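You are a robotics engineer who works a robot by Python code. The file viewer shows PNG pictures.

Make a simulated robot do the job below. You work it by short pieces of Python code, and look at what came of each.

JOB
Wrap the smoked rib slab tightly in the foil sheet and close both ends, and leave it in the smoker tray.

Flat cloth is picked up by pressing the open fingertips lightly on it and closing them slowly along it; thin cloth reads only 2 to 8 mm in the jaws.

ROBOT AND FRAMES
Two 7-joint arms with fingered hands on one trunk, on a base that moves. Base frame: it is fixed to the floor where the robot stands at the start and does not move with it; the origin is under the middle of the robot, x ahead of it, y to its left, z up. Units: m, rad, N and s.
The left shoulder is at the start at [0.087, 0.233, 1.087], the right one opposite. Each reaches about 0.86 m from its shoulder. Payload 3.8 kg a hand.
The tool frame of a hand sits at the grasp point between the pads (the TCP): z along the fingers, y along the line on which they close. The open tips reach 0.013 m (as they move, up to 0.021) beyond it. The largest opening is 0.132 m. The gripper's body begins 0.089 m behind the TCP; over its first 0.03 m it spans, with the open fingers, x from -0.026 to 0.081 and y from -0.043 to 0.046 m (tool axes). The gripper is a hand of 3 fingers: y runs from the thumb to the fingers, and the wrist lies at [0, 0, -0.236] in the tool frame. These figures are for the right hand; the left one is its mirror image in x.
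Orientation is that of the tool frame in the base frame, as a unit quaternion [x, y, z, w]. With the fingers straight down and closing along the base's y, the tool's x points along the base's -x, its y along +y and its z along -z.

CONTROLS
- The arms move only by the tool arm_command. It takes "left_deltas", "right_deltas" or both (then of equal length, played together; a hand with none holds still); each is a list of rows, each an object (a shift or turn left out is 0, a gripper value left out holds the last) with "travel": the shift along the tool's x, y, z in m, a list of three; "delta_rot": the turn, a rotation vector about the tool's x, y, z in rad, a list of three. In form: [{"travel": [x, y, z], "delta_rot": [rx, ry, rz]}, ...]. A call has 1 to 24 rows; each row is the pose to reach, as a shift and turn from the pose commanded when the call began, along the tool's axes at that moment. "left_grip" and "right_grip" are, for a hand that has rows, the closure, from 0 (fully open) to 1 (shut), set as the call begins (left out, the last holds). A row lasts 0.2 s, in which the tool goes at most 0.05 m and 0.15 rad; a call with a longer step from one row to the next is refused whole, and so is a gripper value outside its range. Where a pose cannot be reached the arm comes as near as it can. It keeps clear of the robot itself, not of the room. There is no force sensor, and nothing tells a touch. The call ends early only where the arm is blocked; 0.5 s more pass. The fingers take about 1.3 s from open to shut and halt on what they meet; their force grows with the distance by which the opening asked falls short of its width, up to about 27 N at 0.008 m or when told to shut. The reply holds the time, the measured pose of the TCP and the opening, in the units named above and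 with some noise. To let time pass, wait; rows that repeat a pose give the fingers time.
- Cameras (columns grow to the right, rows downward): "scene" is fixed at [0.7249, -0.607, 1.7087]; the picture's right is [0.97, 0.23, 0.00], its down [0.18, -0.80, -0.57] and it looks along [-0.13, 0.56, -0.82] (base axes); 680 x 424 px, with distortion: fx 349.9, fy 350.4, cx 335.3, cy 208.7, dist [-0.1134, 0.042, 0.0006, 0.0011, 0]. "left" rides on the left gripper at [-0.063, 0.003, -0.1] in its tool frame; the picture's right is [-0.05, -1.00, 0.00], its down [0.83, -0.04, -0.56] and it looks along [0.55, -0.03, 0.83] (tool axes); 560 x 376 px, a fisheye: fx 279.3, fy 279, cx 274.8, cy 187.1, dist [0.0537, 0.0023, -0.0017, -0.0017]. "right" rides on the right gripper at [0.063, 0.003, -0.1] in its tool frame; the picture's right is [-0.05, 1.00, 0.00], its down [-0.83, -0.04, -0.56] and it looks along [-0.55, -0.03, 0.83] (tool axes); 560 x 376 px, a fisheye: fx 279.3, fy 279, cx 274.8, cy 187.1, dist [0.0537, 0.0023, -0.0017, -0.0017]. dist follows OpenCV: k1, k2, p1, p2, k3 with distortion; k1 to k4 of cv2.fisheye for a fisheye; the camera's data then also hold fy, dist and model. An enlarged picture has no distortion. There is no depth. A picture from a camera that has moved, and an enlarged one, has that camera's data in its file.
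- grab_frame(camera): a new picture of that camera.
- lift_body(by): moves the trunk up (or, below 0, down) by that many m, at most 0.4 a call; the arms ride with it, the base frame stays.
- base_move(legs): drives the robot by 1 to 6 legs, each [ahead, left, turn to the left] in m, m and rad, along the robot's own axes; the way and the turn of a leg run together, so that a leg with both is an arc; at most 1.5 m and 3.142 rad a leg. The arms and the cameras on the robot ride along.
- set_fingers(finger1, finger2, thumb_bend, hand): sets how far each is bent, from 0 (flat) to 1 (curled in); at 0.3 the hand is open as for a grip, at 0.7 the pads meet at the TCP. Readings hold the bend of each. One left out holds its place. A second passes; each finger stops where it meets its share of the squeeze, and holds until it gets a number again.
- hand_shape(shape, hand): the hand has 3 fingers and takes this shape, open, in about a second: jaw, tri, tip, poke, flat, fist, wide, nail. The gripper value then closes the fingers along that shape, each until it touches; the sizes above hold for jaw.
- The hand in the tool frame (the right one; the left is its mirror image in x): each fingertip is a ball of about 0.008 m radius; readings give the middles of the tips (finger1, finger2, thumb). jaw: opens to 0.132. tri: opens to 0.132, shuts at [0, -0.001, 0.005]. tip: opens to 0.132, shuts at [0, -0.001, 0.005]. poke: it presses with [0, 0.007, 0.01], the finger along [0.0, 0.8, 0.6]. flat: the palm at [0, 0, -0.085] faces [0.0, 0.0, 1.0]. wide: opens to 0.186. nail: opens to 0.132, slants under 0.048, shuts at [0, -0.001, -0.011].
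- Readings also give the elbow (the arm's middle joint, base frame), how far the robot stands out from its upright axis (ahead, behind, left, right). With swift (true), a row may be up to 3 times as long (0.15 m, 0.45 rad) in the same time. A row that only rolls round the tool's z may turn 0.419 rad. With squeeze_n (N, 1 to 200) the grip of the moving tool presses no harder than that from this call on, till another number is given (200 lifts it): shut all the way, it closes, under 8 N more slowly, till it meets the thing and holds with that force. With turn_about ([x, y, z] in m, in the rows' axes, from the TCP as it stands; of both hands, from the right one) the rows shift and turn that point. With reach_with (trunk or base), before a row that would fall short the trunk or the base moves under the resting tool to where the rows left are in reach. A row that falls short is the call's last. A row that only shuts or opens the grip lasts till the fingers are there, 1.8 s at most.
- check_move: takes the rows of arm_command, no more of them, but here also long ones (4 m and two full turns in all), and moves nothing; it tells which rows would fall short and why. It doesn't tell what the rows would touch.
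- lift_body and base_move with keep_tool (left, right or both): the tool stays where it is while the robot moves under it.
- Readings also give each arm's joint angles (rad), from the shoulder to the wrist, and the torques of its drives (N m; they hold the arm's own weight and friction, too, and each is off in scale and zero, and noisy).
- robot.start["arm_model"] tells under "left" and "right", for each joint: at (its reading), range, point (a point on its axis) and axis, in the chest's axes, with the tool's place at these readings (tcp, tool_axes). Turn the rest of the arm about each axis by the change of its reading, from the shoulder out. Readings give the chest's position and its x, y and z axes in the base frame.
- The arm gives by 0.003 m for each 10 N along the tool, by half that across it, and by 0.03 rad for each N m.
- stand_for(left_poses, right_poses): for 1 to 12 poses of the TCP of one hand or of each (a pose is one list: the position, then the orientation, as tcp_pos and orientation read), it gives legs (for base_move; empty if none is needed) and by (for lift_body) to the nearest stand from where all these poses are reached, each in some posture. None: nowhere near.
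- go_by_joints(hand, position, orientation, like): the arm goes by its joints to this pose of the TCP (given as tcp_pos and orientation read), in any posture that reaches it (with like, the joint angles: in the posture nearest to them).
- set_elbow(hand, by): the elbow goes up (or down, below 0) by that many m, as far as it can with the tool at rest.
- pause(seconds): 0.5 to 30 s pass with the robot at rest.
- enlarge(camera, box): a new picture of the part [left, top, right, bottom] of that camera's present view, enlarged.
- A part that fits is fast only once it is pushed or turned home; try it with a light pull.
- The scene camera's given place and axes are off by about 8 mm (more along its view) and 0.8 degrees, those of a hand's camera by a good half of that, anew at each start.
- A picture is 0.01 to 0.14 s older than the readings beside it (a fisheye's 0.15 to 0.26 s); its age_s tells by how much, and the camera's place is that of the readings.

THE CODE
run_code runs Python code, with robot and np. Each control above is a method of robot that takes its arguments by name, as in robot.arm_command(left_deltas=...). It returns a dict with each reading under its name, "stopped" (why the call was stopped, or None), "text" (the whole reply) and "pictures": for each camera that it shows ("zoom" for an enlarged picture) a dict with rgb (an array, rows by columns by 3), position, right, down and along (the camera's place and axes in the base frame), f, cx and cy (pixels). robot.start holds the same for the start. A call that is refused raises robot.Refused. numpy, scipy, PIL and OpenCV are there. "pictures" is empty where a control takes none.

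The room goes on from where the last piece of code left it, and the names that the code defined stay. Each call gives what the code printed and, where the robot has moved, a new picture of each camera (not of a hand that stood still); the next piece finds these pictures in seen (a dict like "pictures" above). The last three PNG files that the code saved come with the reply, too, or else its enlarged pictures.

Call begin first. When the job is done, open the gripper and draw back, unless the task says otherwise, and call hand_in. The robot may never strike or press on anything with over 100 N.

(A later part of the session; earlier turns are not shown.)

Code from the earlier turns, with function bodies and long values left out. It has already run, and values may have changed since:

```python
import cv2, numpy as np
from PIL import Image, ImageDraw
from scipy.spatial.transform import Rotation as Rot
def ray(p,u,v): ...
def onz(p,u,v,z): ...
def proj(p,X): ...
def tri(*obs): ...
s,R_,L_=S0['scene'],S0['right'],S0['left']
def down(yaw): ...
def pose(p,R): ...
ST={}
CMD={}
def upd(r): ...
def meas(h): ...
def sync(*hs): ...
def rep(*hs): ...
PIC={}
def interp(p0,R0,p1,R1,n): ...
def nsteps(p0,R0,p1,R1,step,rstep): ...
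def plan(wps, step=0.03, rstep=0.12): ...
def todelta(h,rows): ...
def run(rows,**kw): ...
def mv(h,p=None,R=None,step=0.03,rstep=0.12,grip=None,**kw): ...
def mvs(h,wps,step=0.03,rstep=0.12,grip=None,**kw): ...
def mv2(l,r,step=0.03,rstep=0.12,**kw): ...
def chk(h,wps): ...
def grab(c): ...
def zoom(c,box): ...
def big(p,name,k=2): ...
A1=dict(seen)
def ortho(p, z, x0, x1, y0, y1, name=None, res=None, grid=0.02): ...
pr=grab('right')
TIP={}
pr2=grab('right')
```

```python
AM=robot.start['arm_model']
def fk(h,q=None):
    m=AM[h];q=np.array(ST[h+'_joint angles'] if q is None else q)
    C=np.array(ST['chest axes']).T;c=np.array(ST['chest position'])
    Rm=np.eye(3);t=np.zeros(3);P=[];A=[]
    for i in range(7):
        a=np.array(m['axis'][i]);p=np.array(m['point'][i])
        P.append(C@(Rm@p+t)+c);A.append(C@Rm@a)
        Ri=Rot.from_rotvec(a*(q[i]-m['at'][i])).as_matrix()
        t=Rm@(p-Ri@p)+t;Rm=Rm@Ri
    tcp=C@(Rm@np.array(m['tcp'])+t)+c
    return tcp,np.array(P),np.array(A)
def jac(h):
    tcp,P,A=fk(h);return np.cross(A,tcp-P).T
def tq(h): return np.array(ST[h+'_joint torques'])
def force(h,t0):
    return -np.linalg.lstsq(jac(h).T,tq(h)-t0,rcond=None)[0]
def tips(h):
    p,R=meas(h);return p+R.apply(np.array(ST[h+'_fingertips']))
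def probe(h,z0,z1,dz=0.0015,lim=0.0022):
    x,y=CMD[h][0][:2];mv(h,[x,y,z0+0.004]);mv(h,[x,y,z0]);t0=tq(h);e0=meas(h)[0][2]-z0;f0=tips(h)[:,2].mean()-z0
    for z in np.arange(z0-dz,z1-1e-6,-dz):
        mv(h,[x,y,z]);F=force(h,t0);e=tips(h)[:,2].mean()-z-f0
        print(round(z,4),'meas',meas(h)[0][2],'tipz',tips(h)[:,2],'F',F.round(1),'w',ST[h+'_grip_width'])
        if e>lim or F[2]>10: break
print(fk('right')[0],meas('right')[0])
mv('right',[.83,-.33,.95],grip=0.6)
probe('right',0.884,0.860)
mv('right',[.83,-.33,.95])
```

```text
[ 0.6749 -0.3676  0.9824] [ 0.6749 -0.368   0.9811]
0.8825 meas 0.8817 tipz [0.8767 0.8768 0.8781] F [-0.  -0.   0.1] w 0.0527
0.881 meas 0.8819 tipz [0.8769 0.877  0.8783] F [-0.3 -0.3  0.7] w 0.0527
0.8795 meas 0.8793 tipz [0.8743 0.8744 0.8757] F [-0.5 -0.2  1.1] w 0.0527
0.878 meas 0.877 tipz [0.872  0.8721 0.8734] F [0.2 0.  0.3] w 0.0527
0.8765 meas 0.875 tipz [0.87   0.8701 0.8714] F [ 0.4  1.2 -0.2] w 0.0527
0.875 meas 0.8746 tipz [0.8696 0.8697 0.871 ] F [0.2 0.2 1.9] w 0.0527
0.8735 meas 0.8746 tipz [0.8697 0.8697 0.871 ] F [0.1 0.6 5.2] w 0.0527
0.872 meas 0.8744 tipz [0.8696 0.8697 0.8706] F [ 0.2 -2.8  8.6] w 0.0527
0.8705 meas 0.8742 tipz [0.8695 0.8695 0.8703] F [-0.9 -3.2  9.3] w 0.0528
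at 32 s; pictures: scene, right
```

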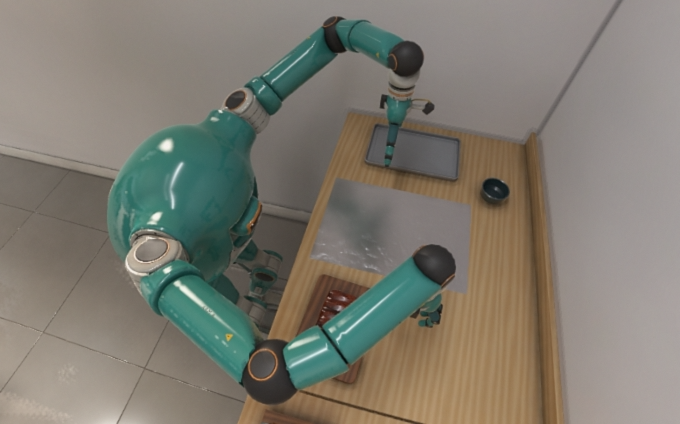

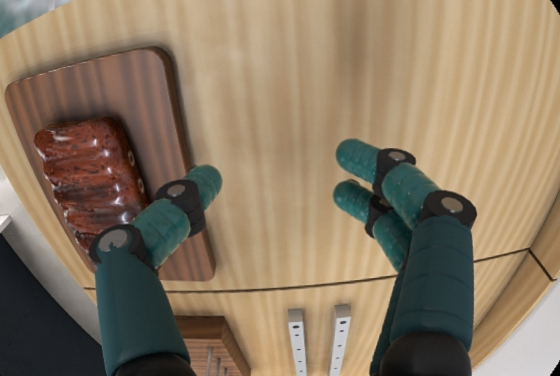

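```python
ZT=0.8615
mv('right',[.676,-.370,.96],down(-5),grip=0.15)
mv('right',[.676,-.370,.92])
probe('right',0.899,0.880)
z=meas('right')[0][2]
mv('right',[.676,-.370,z+0.004]);rep('right')
```

```text
0.8975 meas 0.8993 tipz [0.8947 0.8941 0.8954] F [-0.2  0.1  1. ] w 0.1117
0.896 meas 0.8944 tipz [0.8897 0.8891 0.8906] F [-0.5 -0.6  1.8] w 0.1117
0.8945 meas 0.8922 tipz [0.8876 0.887  0.8883] F [-0.9 -0.4  1.3] w 0.1117
0.893 meas 0.8919 tipz [0.8873 0.8867 0.888 ] F [-0.2 -0.3  1. ] w 0.1117
0.8915 meas 0.8906 tipz [0.886  0.8854 0.8867] F [-0.2 -0.3  1.4] w 0.1117
0.89 meas 0.8899 tipz [0.8853 0.8847 0.886 ] F [ 0.1  1.5 -0.2] w 0.1117
0.8885 meas 0.8894 tipz [0.8845 0.8843 0.8853] F [-0.2  1.   3.3] w 0.1116
0.887 meas 0.8884 tipz [0.8835 0.8833 0.8843] F [-1.9 -0.8  9.7] w 0.1116
0.8855 meas 0.8883 tipz [0.8834 0.8832 0.8842] F [-0.6 -2.4  9.9] w 0.1115
right p [ 0.6756 -0.3685  0.892 ] y [ 0.996 -0.086  0.001] z [ 0.001  0.001 -1.   ] w 0.1127 elb [ 0.5472 -0.6393  1.1377] q [ 1.92   1.342 -1.269  2.128  1.738 -1.525  1.311]
t 41.6 stop None base [0.2386, -0.1694, -0.0] out [0.568, 0.28, 0.526, 0.533] trunk [-0.377, 0.104]
at 42 s; pictures: scene, right
```

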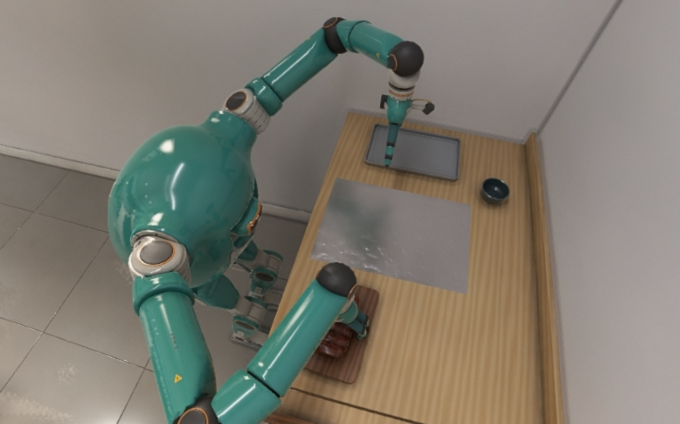

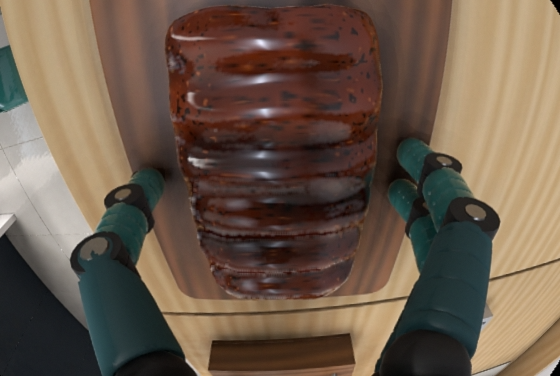

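```python
mv('right',[.676,-.370,.8925])
mv('right',grip=1.0,squeeze_n=14);mv('right');rep('right');print(ST['right_fingertips'])
g0=grab('right')
t0=tq('right')
mv('right',[.676,-.370,.91],step=0.006)
mv('right',[.676,-.370,.94],step=0.015);rep('right');print(ST['right_fingertips'])
zoom('scene',[280,260,400,390])
```

```text
right p [ 0.6748 -0.3696  0.8911] y [ 0.996 -0.086 -0.001] z [-0.001  0.001 -1.   ] w 0.0762 elb [ 0.5484 -0.6378  1.1328] q [ 1.918  1.342 -1.269  2.128  1.738 -1.525  1.311]
t 44.6 stop None base [0.2386, -0.1695, -0.0] out [0.568, 0.28, 0.526, 0.533] trunk [-0.377, 0.104]
[[0.0117, 0.0452, 0.0054], [-0.0114, 0.045, 0.0052], [0.0003, -0.0496, 0.004]]
right p [ 0.6752 -0.3693  0.9383] y [ 0.996 -0.086  0.001] z [ 0.001  0.001 -1.   ] w 0.076 elb [ 0.5434 -0.6405  1.15  ] q [ 1.993  1.36  -1.21   2.096  1.836 -1.616  1.297]
t 46.3 stop None base [0.2385, -0.1695, -0.0] out [0.568, 0.28, 0.526, 0.53] trunk [-0.377, 0.104]
[[0.0117, 0.0452, 0.0054], [-0.0114, 0.045, 0.0052], [0.0003, -0.0496, 0.004]]
at 46 s; pictures: scene, right, 075_zoom.png
```

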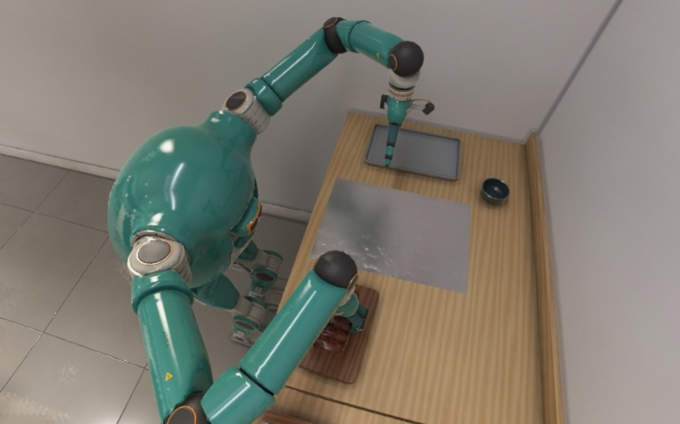

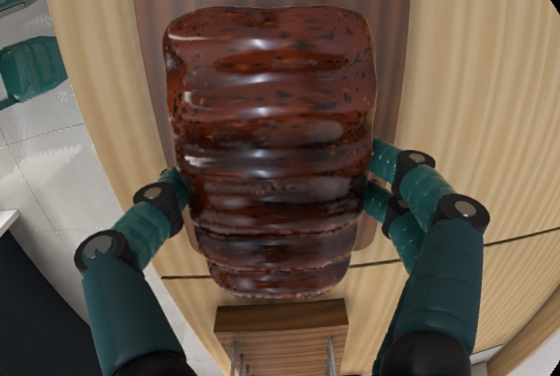

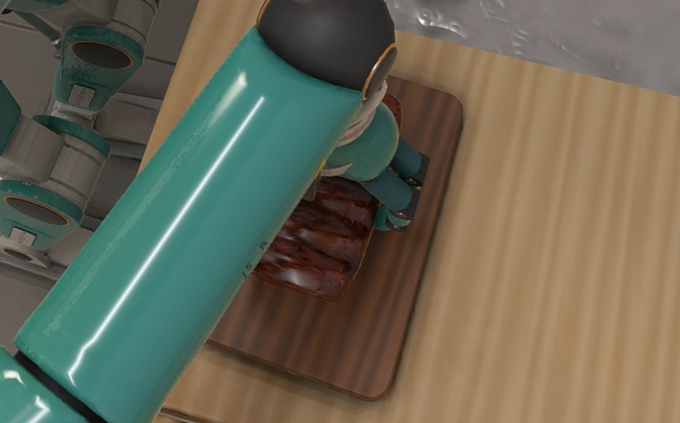

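```python
pl=grab('left')
ortho(pl,ZT+.001,.50,1.02,-.26,.14,'o1.png')
ortho(A1['right'],ZT+.001,.50,1.02,-.26,.14,'o2.png')
ortho(s,ZT+.001,.50,1.02,-.26,.14,'o3.png')
chk('right',[([.72,-.06,.94],down(-1)),([.72,-.06,.88],down(-1))])
```

```text
every row is in reach
right fingertips at the last pose, as now bent (base frame): [[0.765, -0.048, 0.875], [0.764, -0.072, 0.875], [0.671, -0.058, 0.876]]
at 46 s; pictures: scene, o1.png, o2.png, o3.png
```

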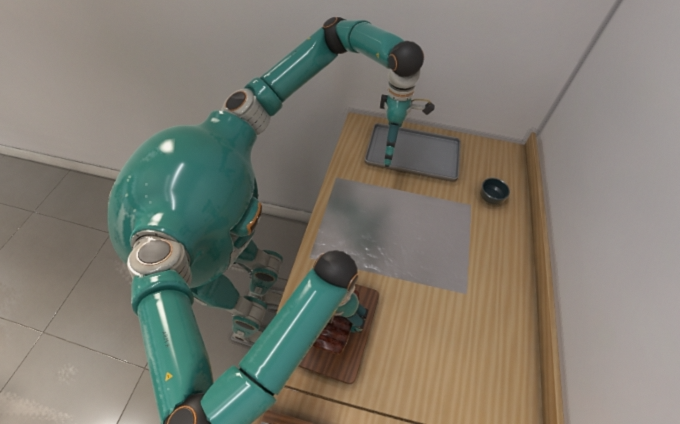

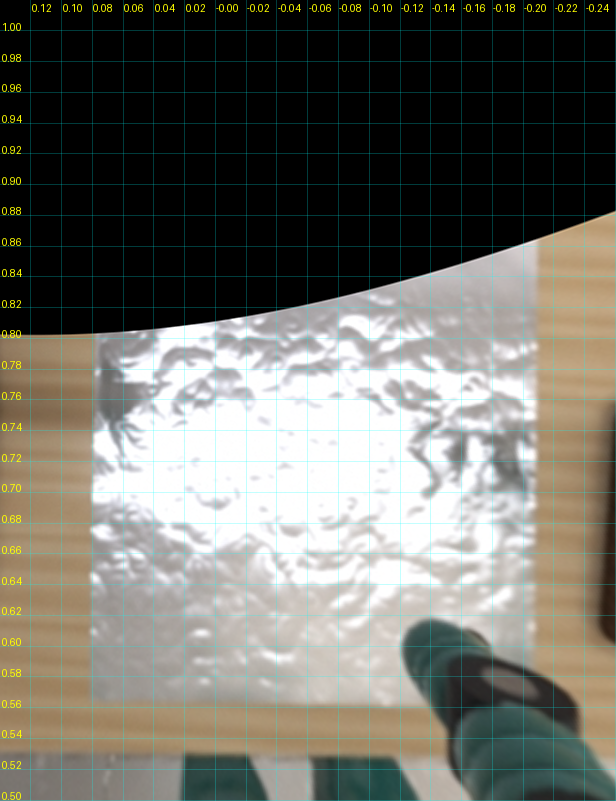

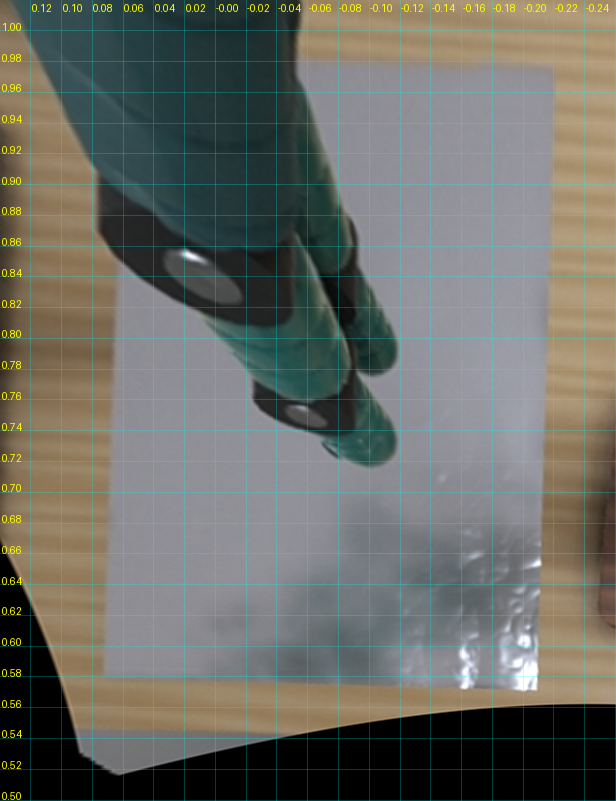

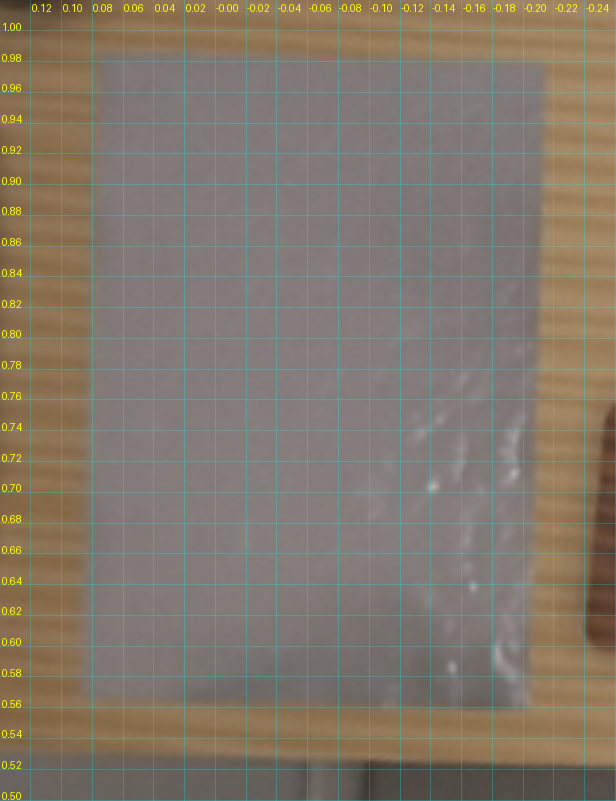

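```python
mv('right',[.724,-.0655,.94],down(-1),step=0.025)
mv('right',[.724,-.0655,.895],step=0.015)
probe('right',0.886,0.876,lim=0.0015)
rep('right')
```

```text
err right [ 0.0034 -0.0033  0.0009] 0.026
 err right [-0.0019  0.0028  0.0023] 0.006
 err right [0.     0.0031 0.0044] 0.007
 err right [0.0001 0.0031 0.0055] 0.008
0.8845 meas 0.89 tipz [0.8848 0.8886 0.8874] F [0.6 2.  3.8] w 0.0
0.883 meas 0.8823 tipz [0.8771 0.8798 0.8797] F [ -0.7   1.2 -11. ] w 0.0
0.8815 meas 0.8809 tipz [0.8757 0.877  0.8783] F [ -0.3  -0.4 -10.7] w 0.0
0.88 meas 0.8799 tipz [0.8747 0.876  0.8773] F [ -0.9   0.8 -10.9] w 0.0
0.8785 meas 0.8794 tipz [0.8742 0.8755 0.8768] F [ -1.1  -0.6 -10.2] w 0.0
0.877 meas 0.8766 tipz [0.8714 0.8727 0.874 ] F [ -0.7  -0.5 -10.3] w 0.0
right p [ 0.7223 -0.0647  0.8766] y [ 1.    -0.017  0.003] z [ 0.003 -0.    -1.   ] w 0.0 elb [ 0.6453 -0.354   1.1149] q [ 2.115  0.379 -1.353  1.326  1.663 -1.548  1.419]
t 56.4 stop None base [0.2386, -0.1695, -0.0] out [0.568, 0.28, 0.527, 0.304] trunk [-0.377, 0.104]
at 57 s; pictures: scene, right
```

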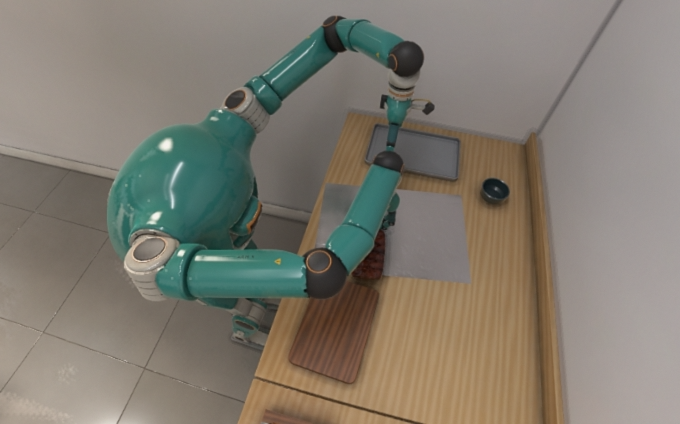

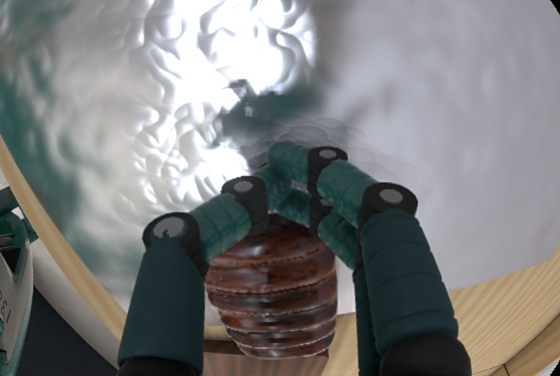

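```python
mv('right',[.724,-.05,.90],step=0.015)
mv('right',[.724,-.06,1.0],grip=0.0)
rep('right')
pr=grab('right');pl=grab('left');ps=grab('scene')
ortho(pr,ZT+.03,.56,.86,-.32,.0,'o1.png')
ortho(pl,ZT+.001,.50,1.02,-.32,.14,'o2.png')
ortho(ps,ZT+.001,.50,1.02,-.52,.14,'o3.png')
```

```text
right p [ 0.7237 -0.0626  0.9987] y [ 0.999 -0.042 -0.024] z [-0.024 -0.007 -1.   ] w 0.1312 elb [ 0.6288 -0.3402  1.1818] q [ 2.307  0.38  -1.26   1.164  1.826 -1.74   1.361]
t 61.0 stop None base [0.2385, -0.1695, -0.0] out [0.568, 0.28, 0.532, 0.304] trunk [-0.377, 0.104]
at 61 s; pictures: scene, right, o1.png, o2.png, o3.png
```

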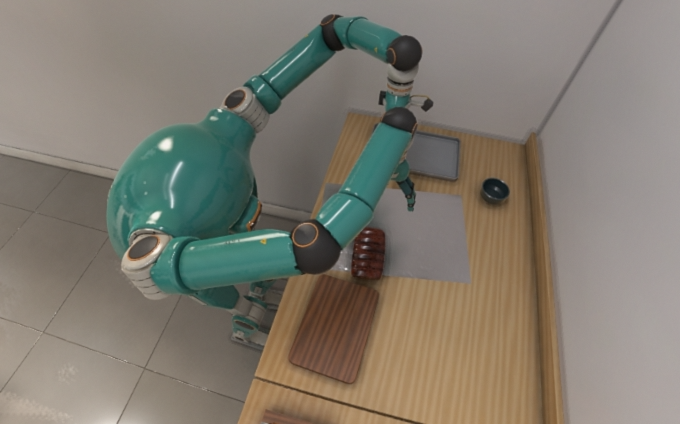

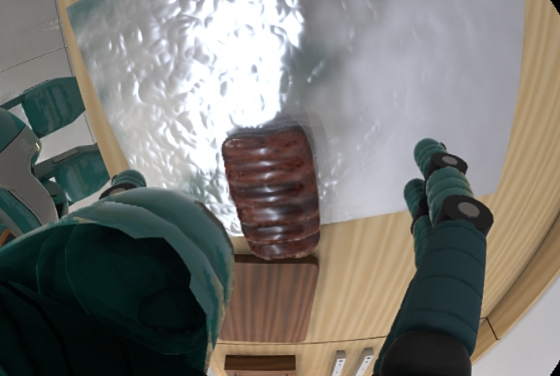

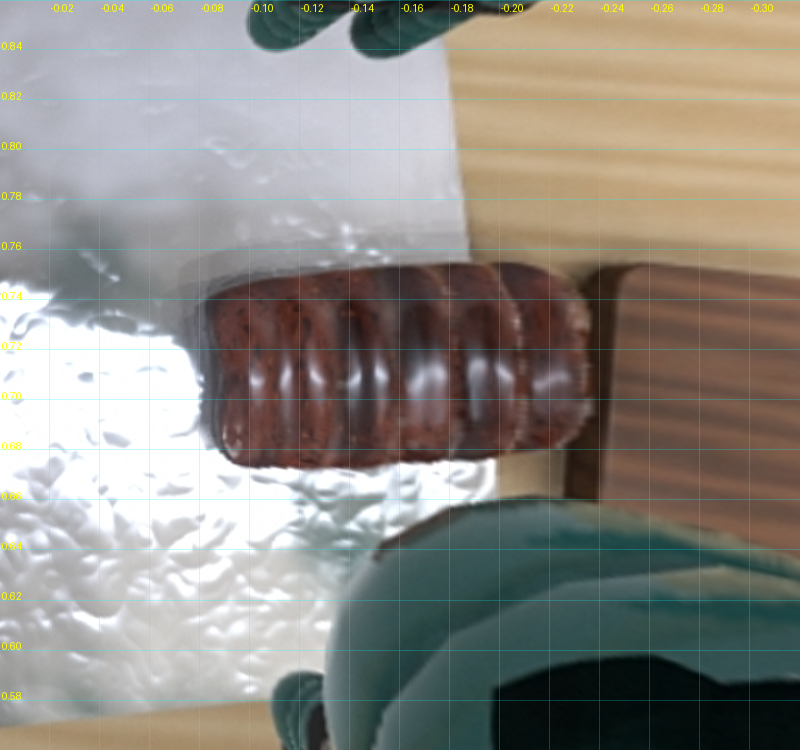

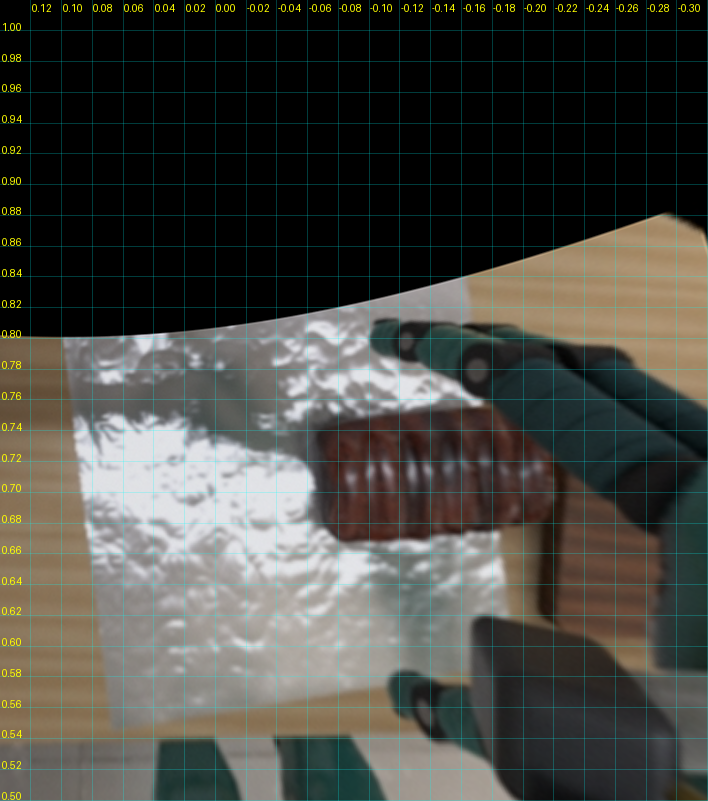

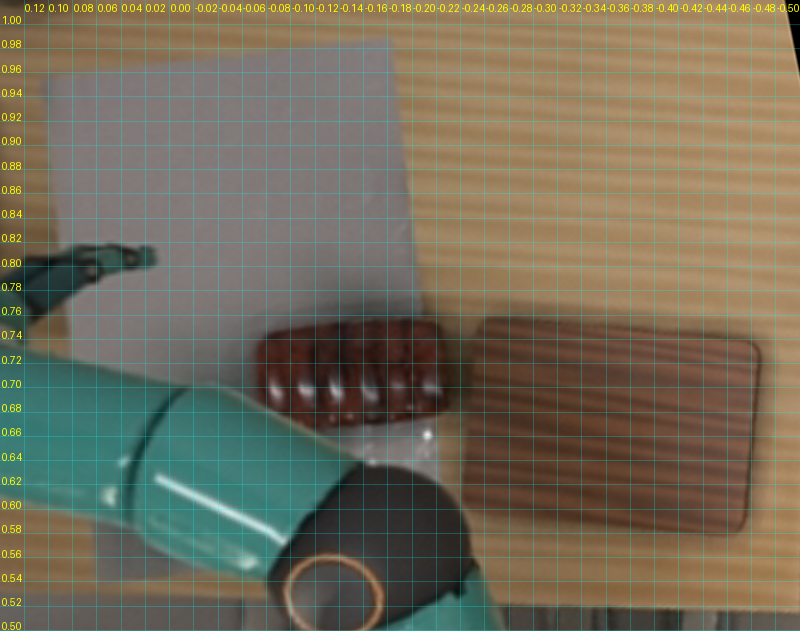

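```python
rep()
mv('right',[.724,-.16,0.98],step=0.02)
rep()
sync('left')
mv('left',[.74,.16,1.08]);rep()
```

```text
left p [0.7182 0.0735 1.0621] y [ 0.018  0.999 -0.03 ] z [ 0.008 -0.03  -1.   ] w 0.1317 elb [0.5158 0.2858 1.2194] q [ 2.318  1.412 -1.361  1.754 -1.131  1.782 -0.681]
right p [ 0.7237 -0.0626  0.9987] y [ 0.999 -0.042 -0.024] z [-0.024 -0.007 -1.   ] w 0.1312 elb [ 0.6288 -0.3402  1.1818] q [ 2.307  0.38  -1.26   1.164  1.826 -1.74   1.361]
t 61.0 stop None base [0.2385, -0.1695, -0.0] out [0.568, 0.28, 0.532, 0.304] trunk [-0.377, 0.104]
left p [0.7204 0.0727 1.0627] y [0.002 1.    0.   ] z [ 0.  0. -1.] w 0.1311 elb [0.5217 0.2826 1.2175] q [ 2.33   1.391 -1.372  1.74  -1.143  1.805 -0.658]
right p [ 0.7253 -0.1598  0.9778] y [ 1.    -0.018  0.003] z [ 0.003  0.003 -1.   ] w 0.1311 elb [ 0.6361 -0.4436  1.1734] q [ 2.201  0.691 -1.251  1.555  1.808 -1.693  1.393]
t 62.8 stop None base [0.2386, -0.1695, -0.0] out [0.568, 0.28, 0.527, 0.329] trunk [-0.377, 0.104]
left p [0.7395 0.1616 1.0808] y [ 0.002  1.    -0.002] z [-0.002 -0.002 -1.   ] w 0.1311 elb [0.5    0.3056 1.2078] q [ 2.292  1.492 -1.347  1.564 -1.211  1.902 -0.93 ]
right p [ 0.7253 -0.1598  0.9778] y [ 1.    -0.018  0.004] z [ 0.004  0.001 -1.   ] w 0.1311 elb [ 0.637 -0.442  1.171] q [ 2.203  0.691 -1.251  1.553  1.808 -1.695  1.393]
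t 64.0 stop None base [0.2385, -0.1695, -0.0] out [0.587, 0.28, 0.549, 0.329] trunk [-0.377, 0.104]
at 64 s; pictures: scene, right, left
```

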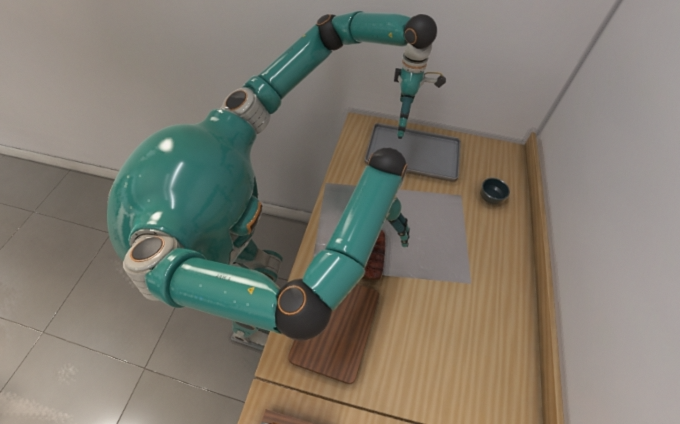

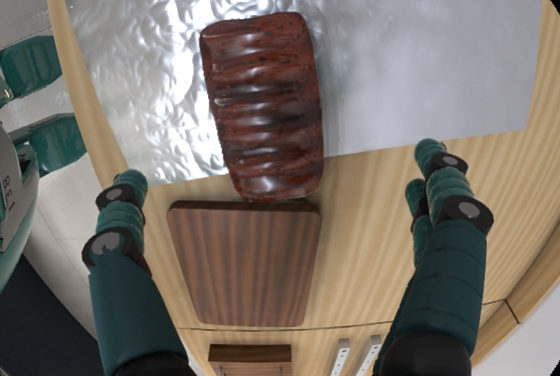

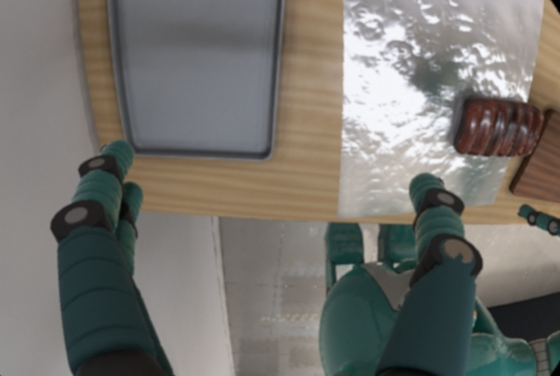

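```python
def hand_pts(h,p,R,w=None):
    w=ST[h+'_grip_width'] if w is None else w
    sx=1 if h=='right' else -1;yt=w/2+0.008
    S=[(0,0,z,0.045) for z in (-.12,-.15,-.18,-.21,-.236)]+[(sx*.066,.003,-.108,.026),(sx*.04,0,-.125,.02)]
    for x,sg in ((.012,1),(-.012,1),(0,-1)):
        a=np.array([x,sg*.033,-.095]);b=np.array([x,sg*(max(yt,.03)*.6+.03),-.04]);c=np.array([x,sg*yt,.005])
        for t in (0,.33,.66): S.append((*(a+(b-a)*t),.014));S.append((*(b+(c-b)*t),.011))
        S.append((*c,.008))
    S=np.array(S);return p+R.apply(S[:,:3]),S[:,3]
def hand_gap(l,r):
    a,ra=hand_pts('left',*l);b,rb=hand_pts('right',*r)
    return (np.linalg.norm(a[:,None]-b[None],axis=2)-ra[:,None]-rb[None]).min()
_run=run
MINGAP=0.008
def run(rows,**kw):
    n=len(next(iter(rows.values())))
    g=[hand_gap(rows['left'][i] if 'left' in rows else CMD['left'],rows['right'][i] if 'right' in rows else CMD['right']) for i in range(n)]
    if min(g)<MINGAP and min(g)<hand_gap(CMD['left'],CMD['right'])-1e-4: raise Exception('hands too close %.3f'%min(g))
    ok=_run(rows,**kw)
    if ST['left_elbow'][1]>0.325: print('!! left elbow y',ST['left_elbow'][1])
    if not ok: raise Exception('stopped')
    return ok
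print('old gap',hand_gap((np.array([.7197,.0733,1.0623]),down(90)),(np.array([.724,-.0655,.94]),down(-1))))
pr=grab('right');pl=grab('left');ps=grab('scene')
ortho(pr,ZT+.027,.62,.82,-.27,-.05,'o1.png')
ortho(pr,ZT+.001,.50,1.02,-.30,.14,'o2.png')
ortho(pl,ZT+.001,.50,1.02,-.30,.14,'o3.png')
```

```text
old gap -0.021414731819820544
at 64 s; pictures: o1.png, o2.png, o3.png
```

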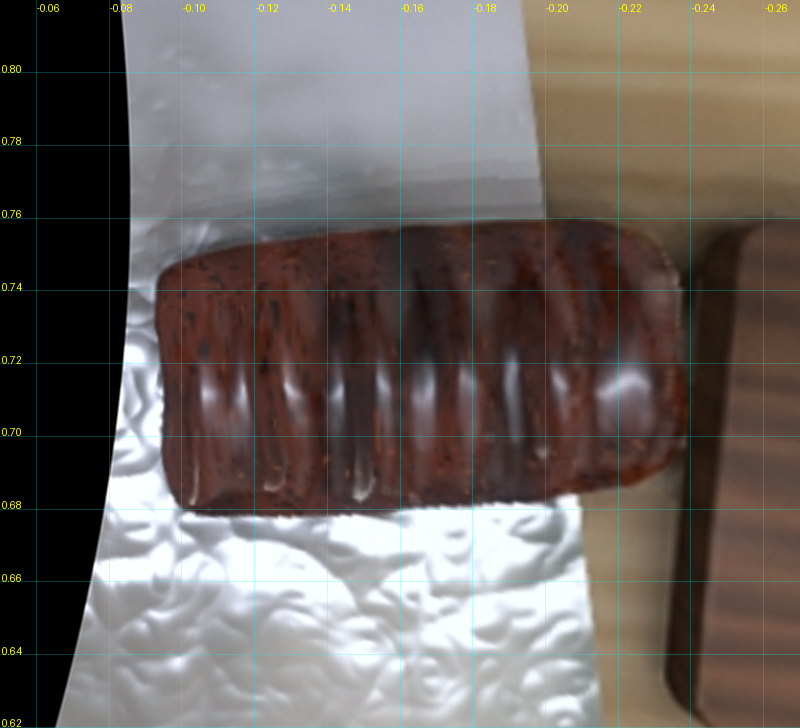

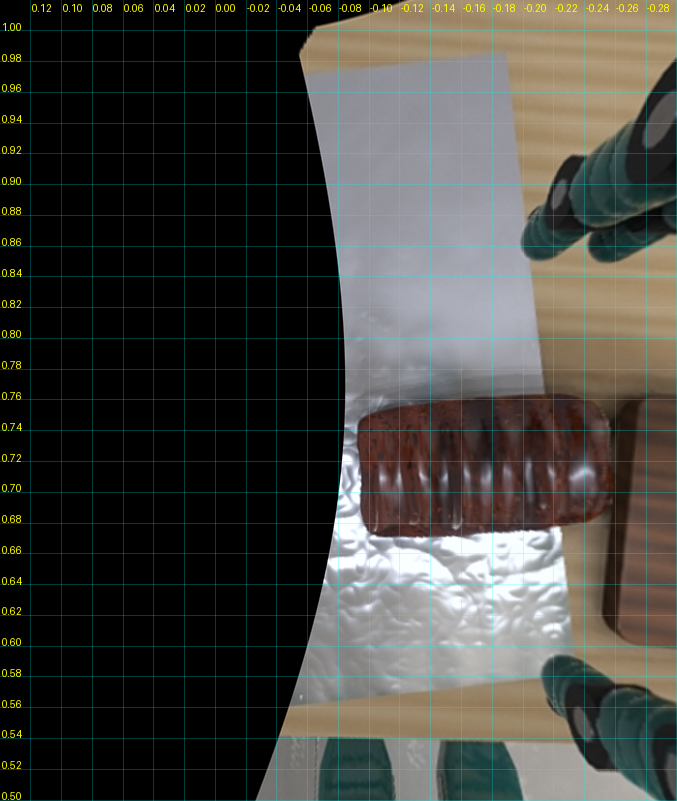

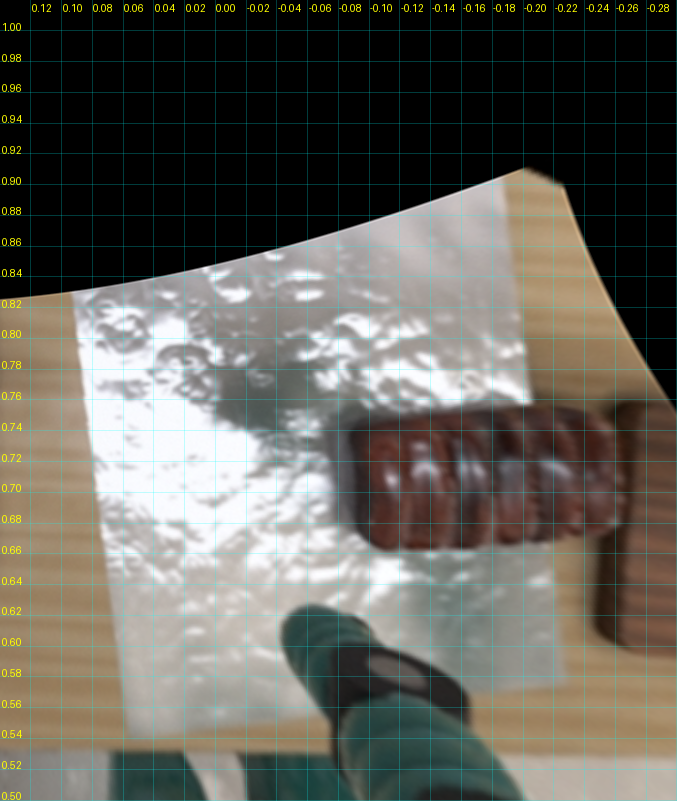

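```python
mv('right',[.716,-.163,.93],down(3.5),grip=0.15)
mv('right',[.716,-.163,.8815],step=0.012)
mv('right',grip=1.0,squeeze_n=24);mv('right');rep('right');print(ST['right_fingertips'])
g1=grab('right');big(g1,'a.png',1)
mv('right',[.716,-.163,.90],step=0.005);rep('right');print(ST['right_fingertips'])
r=upd(robot.pause(seconds=1.5));print(ST['right_grip_width'])
```

```text
right p [ 0.7159 -0.1642  0.879 ] y [0.998 0.061 0.003] z [ 0.003  0.    -1.   ] w 0.0744 elb [ 0.6459 -0.4538  1.1205] q [ 2.068  0.691 -1.346  1.676  1.679 -1.541  1.374]
t 68.9 stop None base [0.2386, -0.1695, -0.0] out [0.587, 0.28, 0.549, 0.336] trunk [-0.377, 0.104]
[[0.0115, 0.0433, 0.0049], [-0.0111, 0.0432, 0.0042], [-0.0002, -0.0496, 0.0041]]
right p [ 0.7152 -0.163   0.8983] y [0.998 0.061 0.001] z [ 0.001 -0.001 -1.   ] w 0.0744 elb [ 0.6444 -0.4568  1.1325] q [ 2.094  0.696 -1.321  1.663  1.709 -1.574  1.367]
t 70.1 stop None base [0.2386, -0.1695, -0.0] out [0.587, 0.28, 0.549, 0.334] trunk [-0.377, 0.104]
[[0.0115, 0.0433, 0.0049], [-0.0111, 0.0432, 0.0042], [0.0001, -0.0513, 0.0035]]
0.0744
at 72 s; pictures: scene, right, a.png
```

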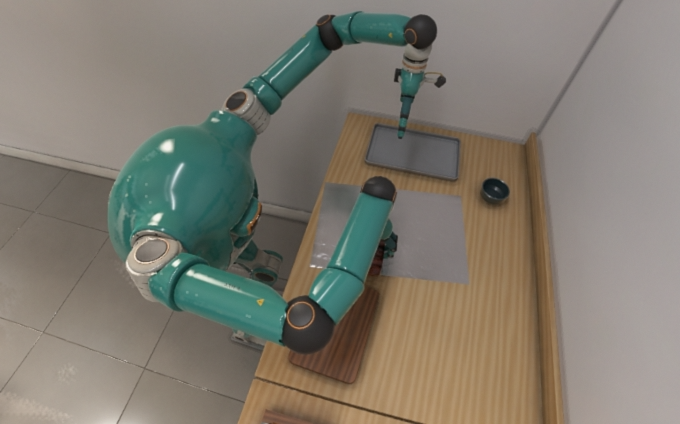

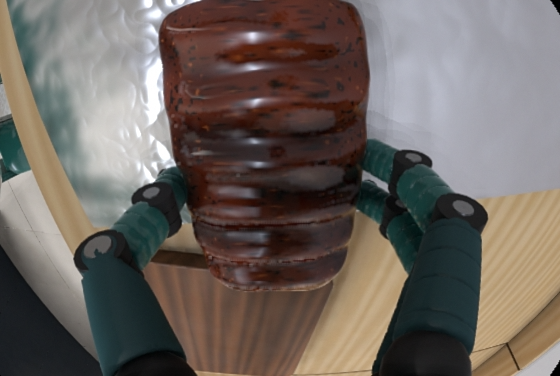

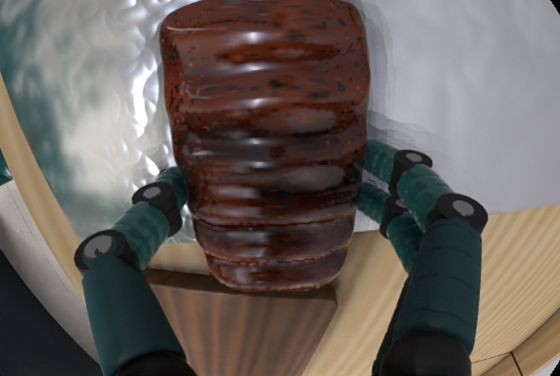

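```python
print(onz(g1,265,-2,0.888),onz(g1,275,291,0.888))
mv('right',[.7215,-.070,.895],down(6.6),step=0.012);print(ST['right_grip_width'])
assert ST['right_grip_width']>0.07
mv('right',[.7215,-.070,.879],step=0.004);print(ST['right_grip_width'])
mv('right',[.7215,-.070,.8795],grip=0.2);mv('right');mv('right')
mv('right',[.7215,-.070,.93],step=0.015)
mv('right',[.7215,-.05,1.0])
rep()
pr=grab('right');pl=grab('left');ps=grab('scene')
ortho(pr,ZT+.027,.62,.82,-.18,.04,'o1.png')
ortho(pr,ZT+.001,.50,1.02,-.30,.14,'o2.png')
ortho(pl,ZT+.001,.50,1.02,-.30,.14,'o3.png')
```

```text
[ 0.7133 -0.0926  0.888 ] [ 0.7174 -0.2295  0.888 ]
0.0744
0.0744
left p [0.74   0.1636 1.0785] y [0.002 1.    0.   ] z [ 0.  0. -1.] w 0.1311 elb [0.4968 0.306  1.2135] q [ 2.316  1.496 -1.375  1.566 -1.206  1.895 -0.934]
right p [ 0.7224 -0.0501  0.9992] y [0.993 0.116 0.001] z [ 0.001  0.001 -1.   ] w 0.1046 elb [ 0.6262 -0.3288  1.1784] q [ 2.314  0.351 -1.239  1.157  1.794 -1.738  1.227]
t 78.8 stop None base [0.2386, -0.1695, -0.0] out [0.587, 0.28, 0.549, 0.305] trunk [-0.377, 0.104]
at 79 s; pictures: scene, right, o1.png, o2.png, o3.png
```

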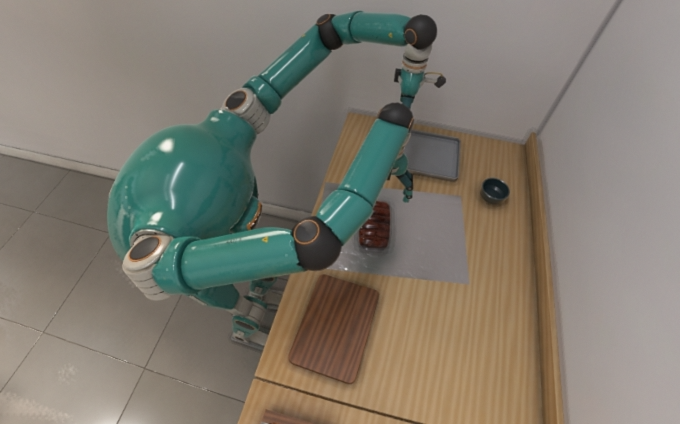

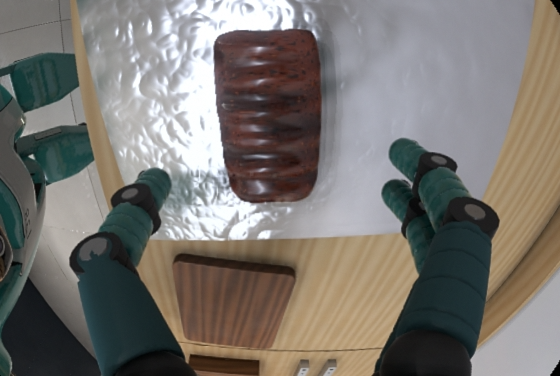

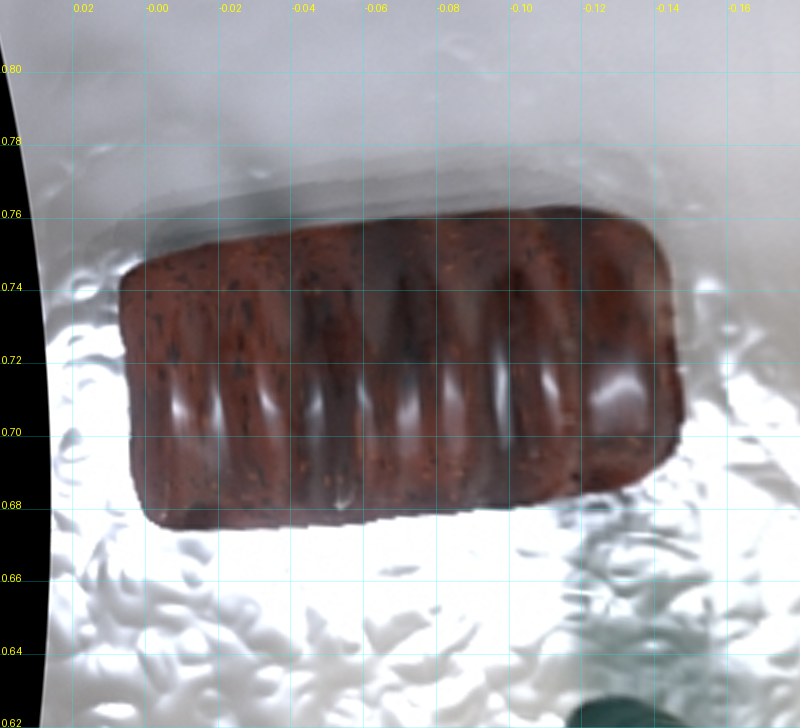

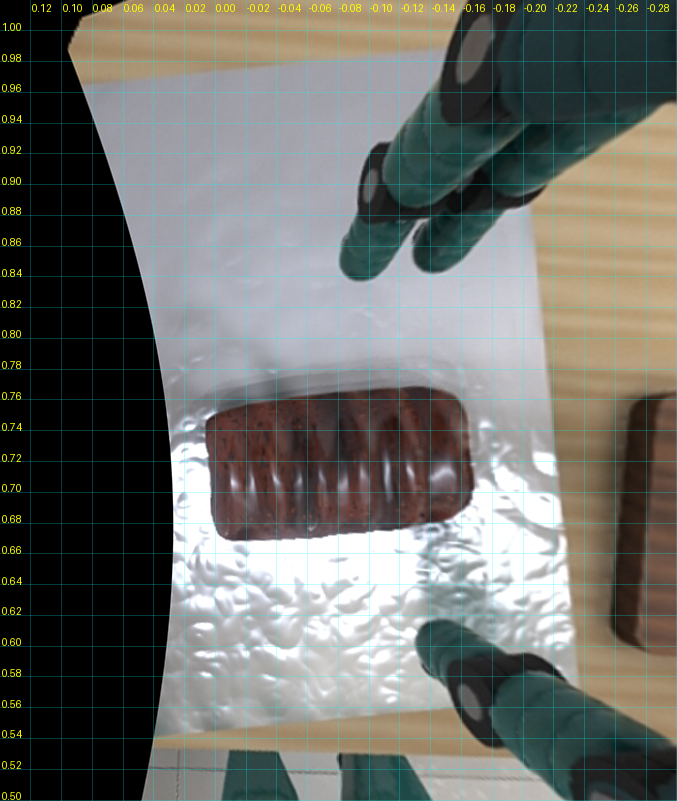

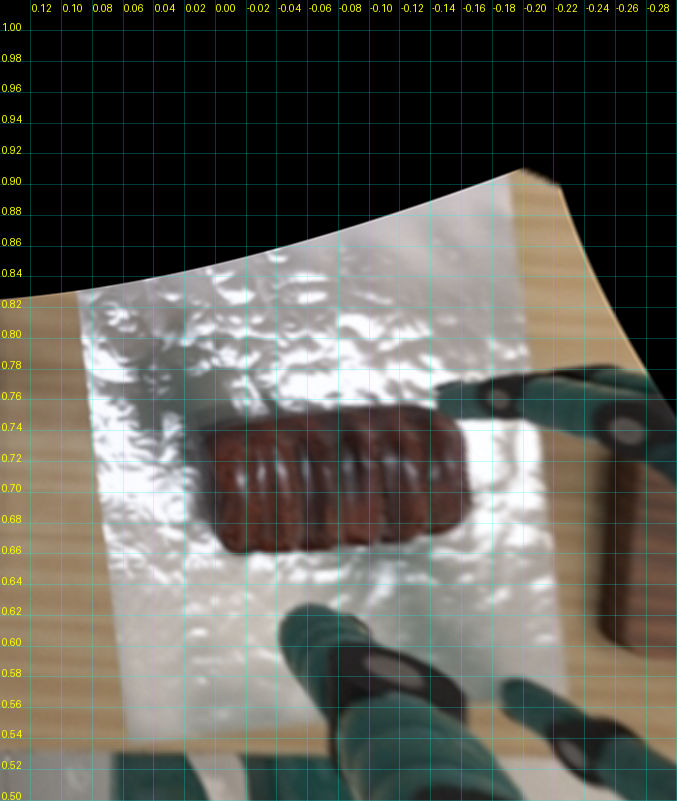

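```python
ims=[]
for sh in ('tip','tri','nail'):
    upd(robot.hand_shape(shape=sh,hand='right'))
    for g in (0.6,1.0):
        mv('right',grip=g,squeeze_n=5);mv('right');print(sh,g,ST['right_grip_width'],ST['right_bend'],ST['right_fingertips'])
        ims.append(grab('right')['rgb'])
Image.fromarray(np.vstack([np.hstack(ims[0::2]),np.hstack(ims[1::2])])).save('a.png')
ims=[]
for sh in ('poke','flat','fist'):
    upd(robot.hand_shape(shape=sh,hand='right'));print(sh,ST['right_grip_width'],ST['right_bend'],ST['right_fingertips'])
    ims.append(grab('right')['rgb'])
Image.fromarray(np.hstack(ims)).save('b.png')
upd(robot.hand_shape(shape='jaw',hand='right'));rep('right')
```

```text
tip 0.6 0.0534 [0.54, 0.54, 0.54] [[0.0118, 0.0338, 0.0047], [-0.0116, 0.0332, 0.0049], [0.0003, -0.0362, 0.0036]]
tip 1.0 0.0 [0.71, 0.71, 0.7] [[0.0123, 0.0047, 0.0053], [-0.0126, 0.0062, 0.0041], [0.0003, -0.0038, 0.0044]]
tri 0.6 0.053 [0.54, 0.54, 0.54] [[0.0122, 0.0337, 0.0058], [-0.0121, 0.0345, 0.0049], [0.0002, -0.0359, 0.0039]]
tri 1.0 0.0 [0.72, 0.71, 0.7] [[0.0126, 0.0043, 0.0038], [-0.0124, 0.0057, 0.0039], [-0.0001, -0.0031, 0.0031]]
nail 0.6 0.0528 [0.56, 0.57, 0.42] [[0.012, 0.0349, -0.0081], [-0.0124, 0.0341, -0.008], [-0.0006, -0.0363, -0.0084]]
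nail 1.0 0.0228 [0.78, 0.77, 0.42] [[0.0113, 0.0006, -0.0124], [-0.0119, 0.0009, -0.012], [0.0, -0.0318, -0.0103]]
poke 0.0 [0.73, 0.73, 1.0] [[0.012, 0.0148, -0.0182], [-0.0119, 0.0168, -0.0177], [-0.0004, 0.0272, -0.0149]]
flat 0.1263 [0.64, 0.63, 0.16] [[0.0119, 0.0106, 0.0138], [-0.012, 0.0115, 0.0135], [0.001, 0.0203, 0.0032]]
fist 0.0001 [1.0, 1.0, 0.89] [[0.0119, -0.0365, -0.0738], [-0.0122, -0.0343, -0.0751], [0.0001, 0.0077, -0.0049]]
right p [ 0.7203 -0.0501  1.0005] y [0.993 0.116 0.001] z [ 0.001  0.001 -1.   ] w 0.058 elb [ 0.628  -0.3316  1.178 ] q [ 2.316  0.353 -1.237  1.157  1.794 -1.74   1.227]
t 106.9 stop None base [0.2386, -0.1695, -0.0] out [0.587, 0.28, 0.549, 0.305] trunk [-0.377, 0.104]
at 107 s; pictures: scene, right, a.png, b.png
```

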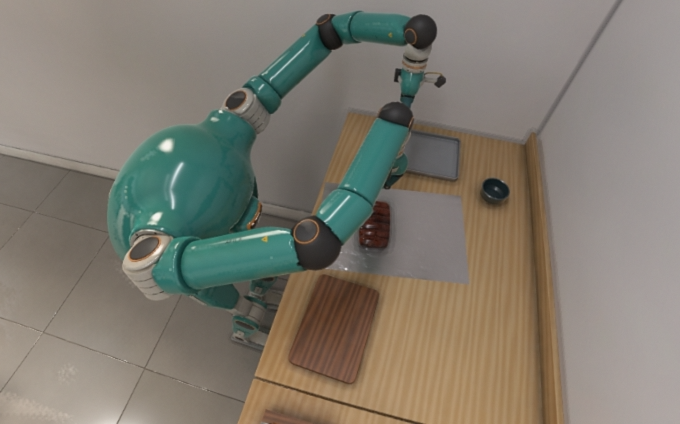

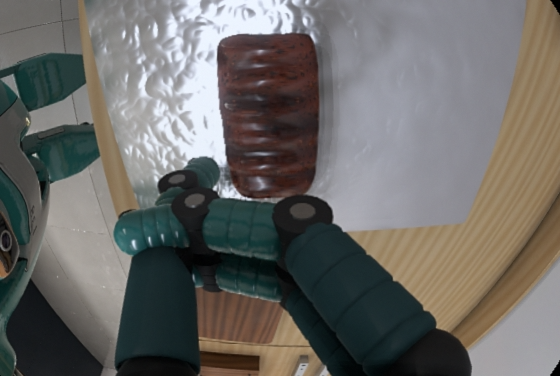

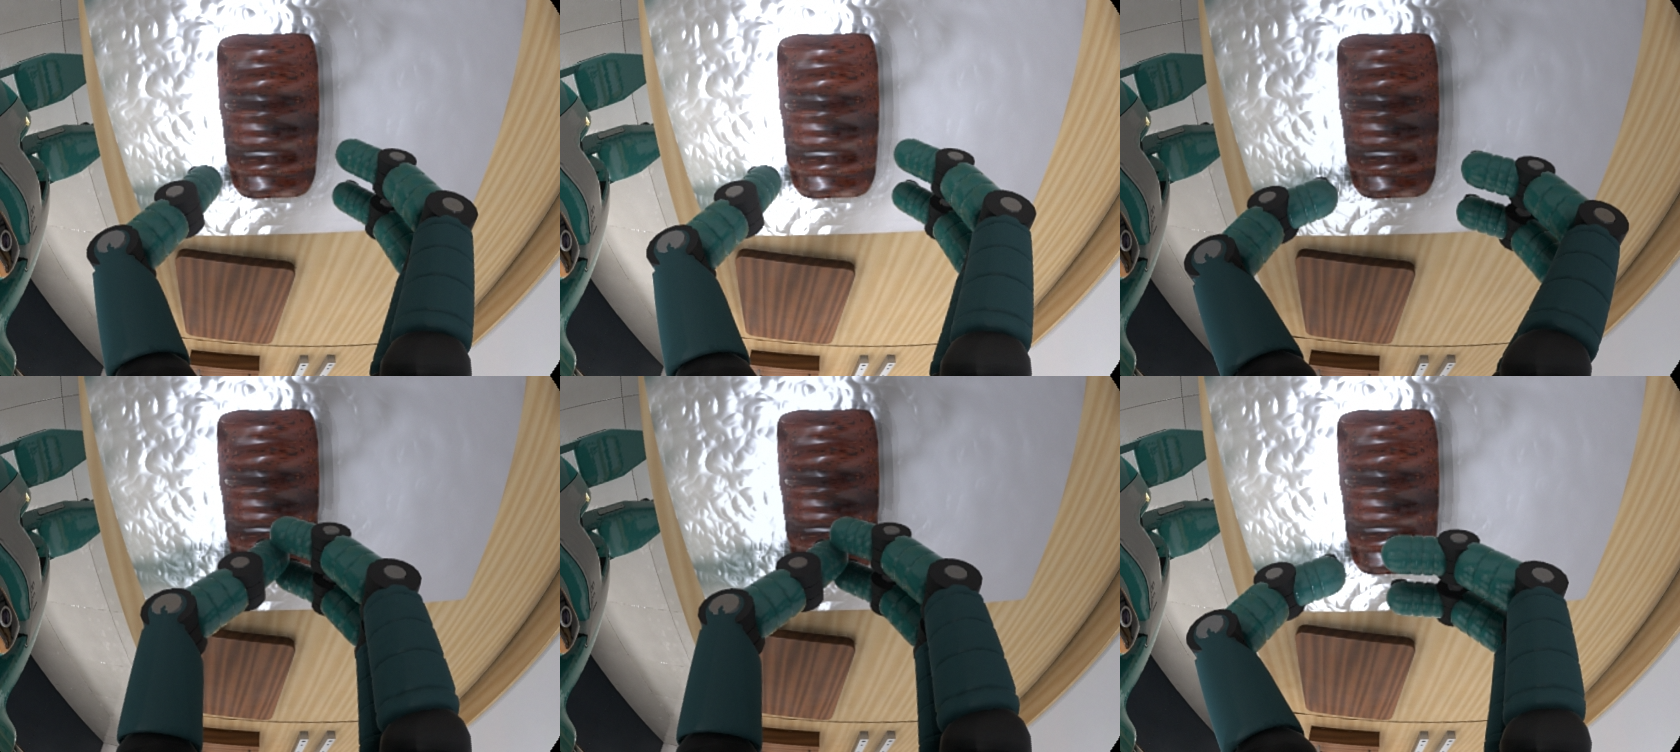

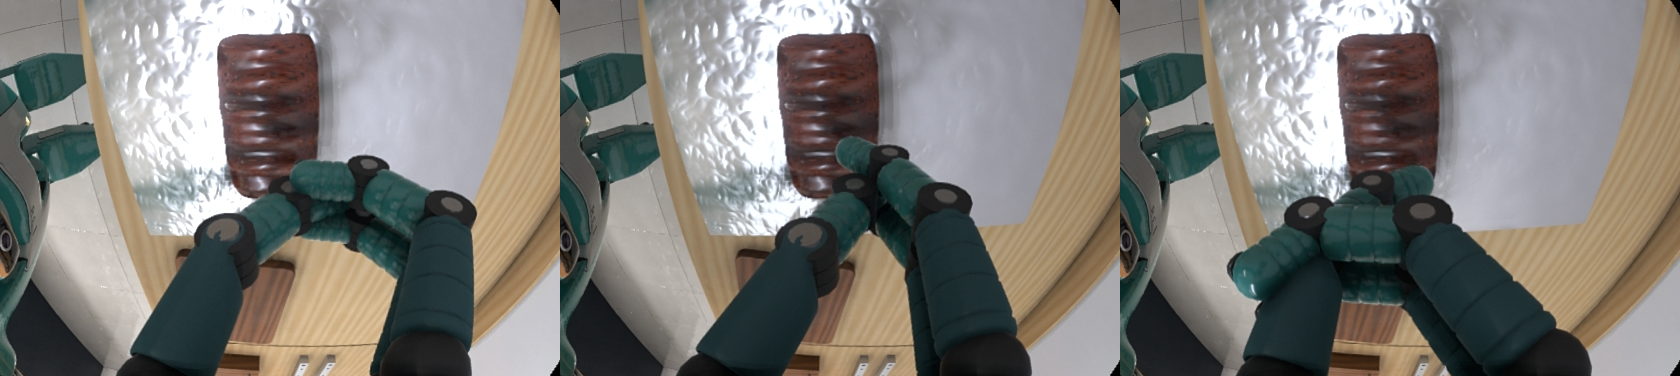

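```python
print(ST['right_bend'],ST['right_fingertips'])
upd(robot.pause(seconds=1));print(ST['right_bend'],ST['right_fingertips'])
mv('right',grip=0.0,squeeze_n=200);mv('right');print(ST['right_bend'],ST['right_fingertips'],ST['right_grip_width'],ST['right_shape'])
```

```text
[1.0, 1.0, 0.3] [[0.0122, -0.0467, -0.038], [-0.0124, -0.047, -0.0387], [-0.0004, -0.0355, 0.0146]]
[0.97, 0.98, 0.32] [[0.0124, -0.0464, -0.0295], [-0.0116, -0.046, -0.0297], [0.0001, -0.0298, 0.0128]]
[0.97, 0.98, 0.32] [[0.0124, -0.0464, -0.0295], [-0.0116, -0.046, -0.0297], [0.0001, -0.029, 0.0132]] 0.058 jaw
at 112 s; pictures: scene
```

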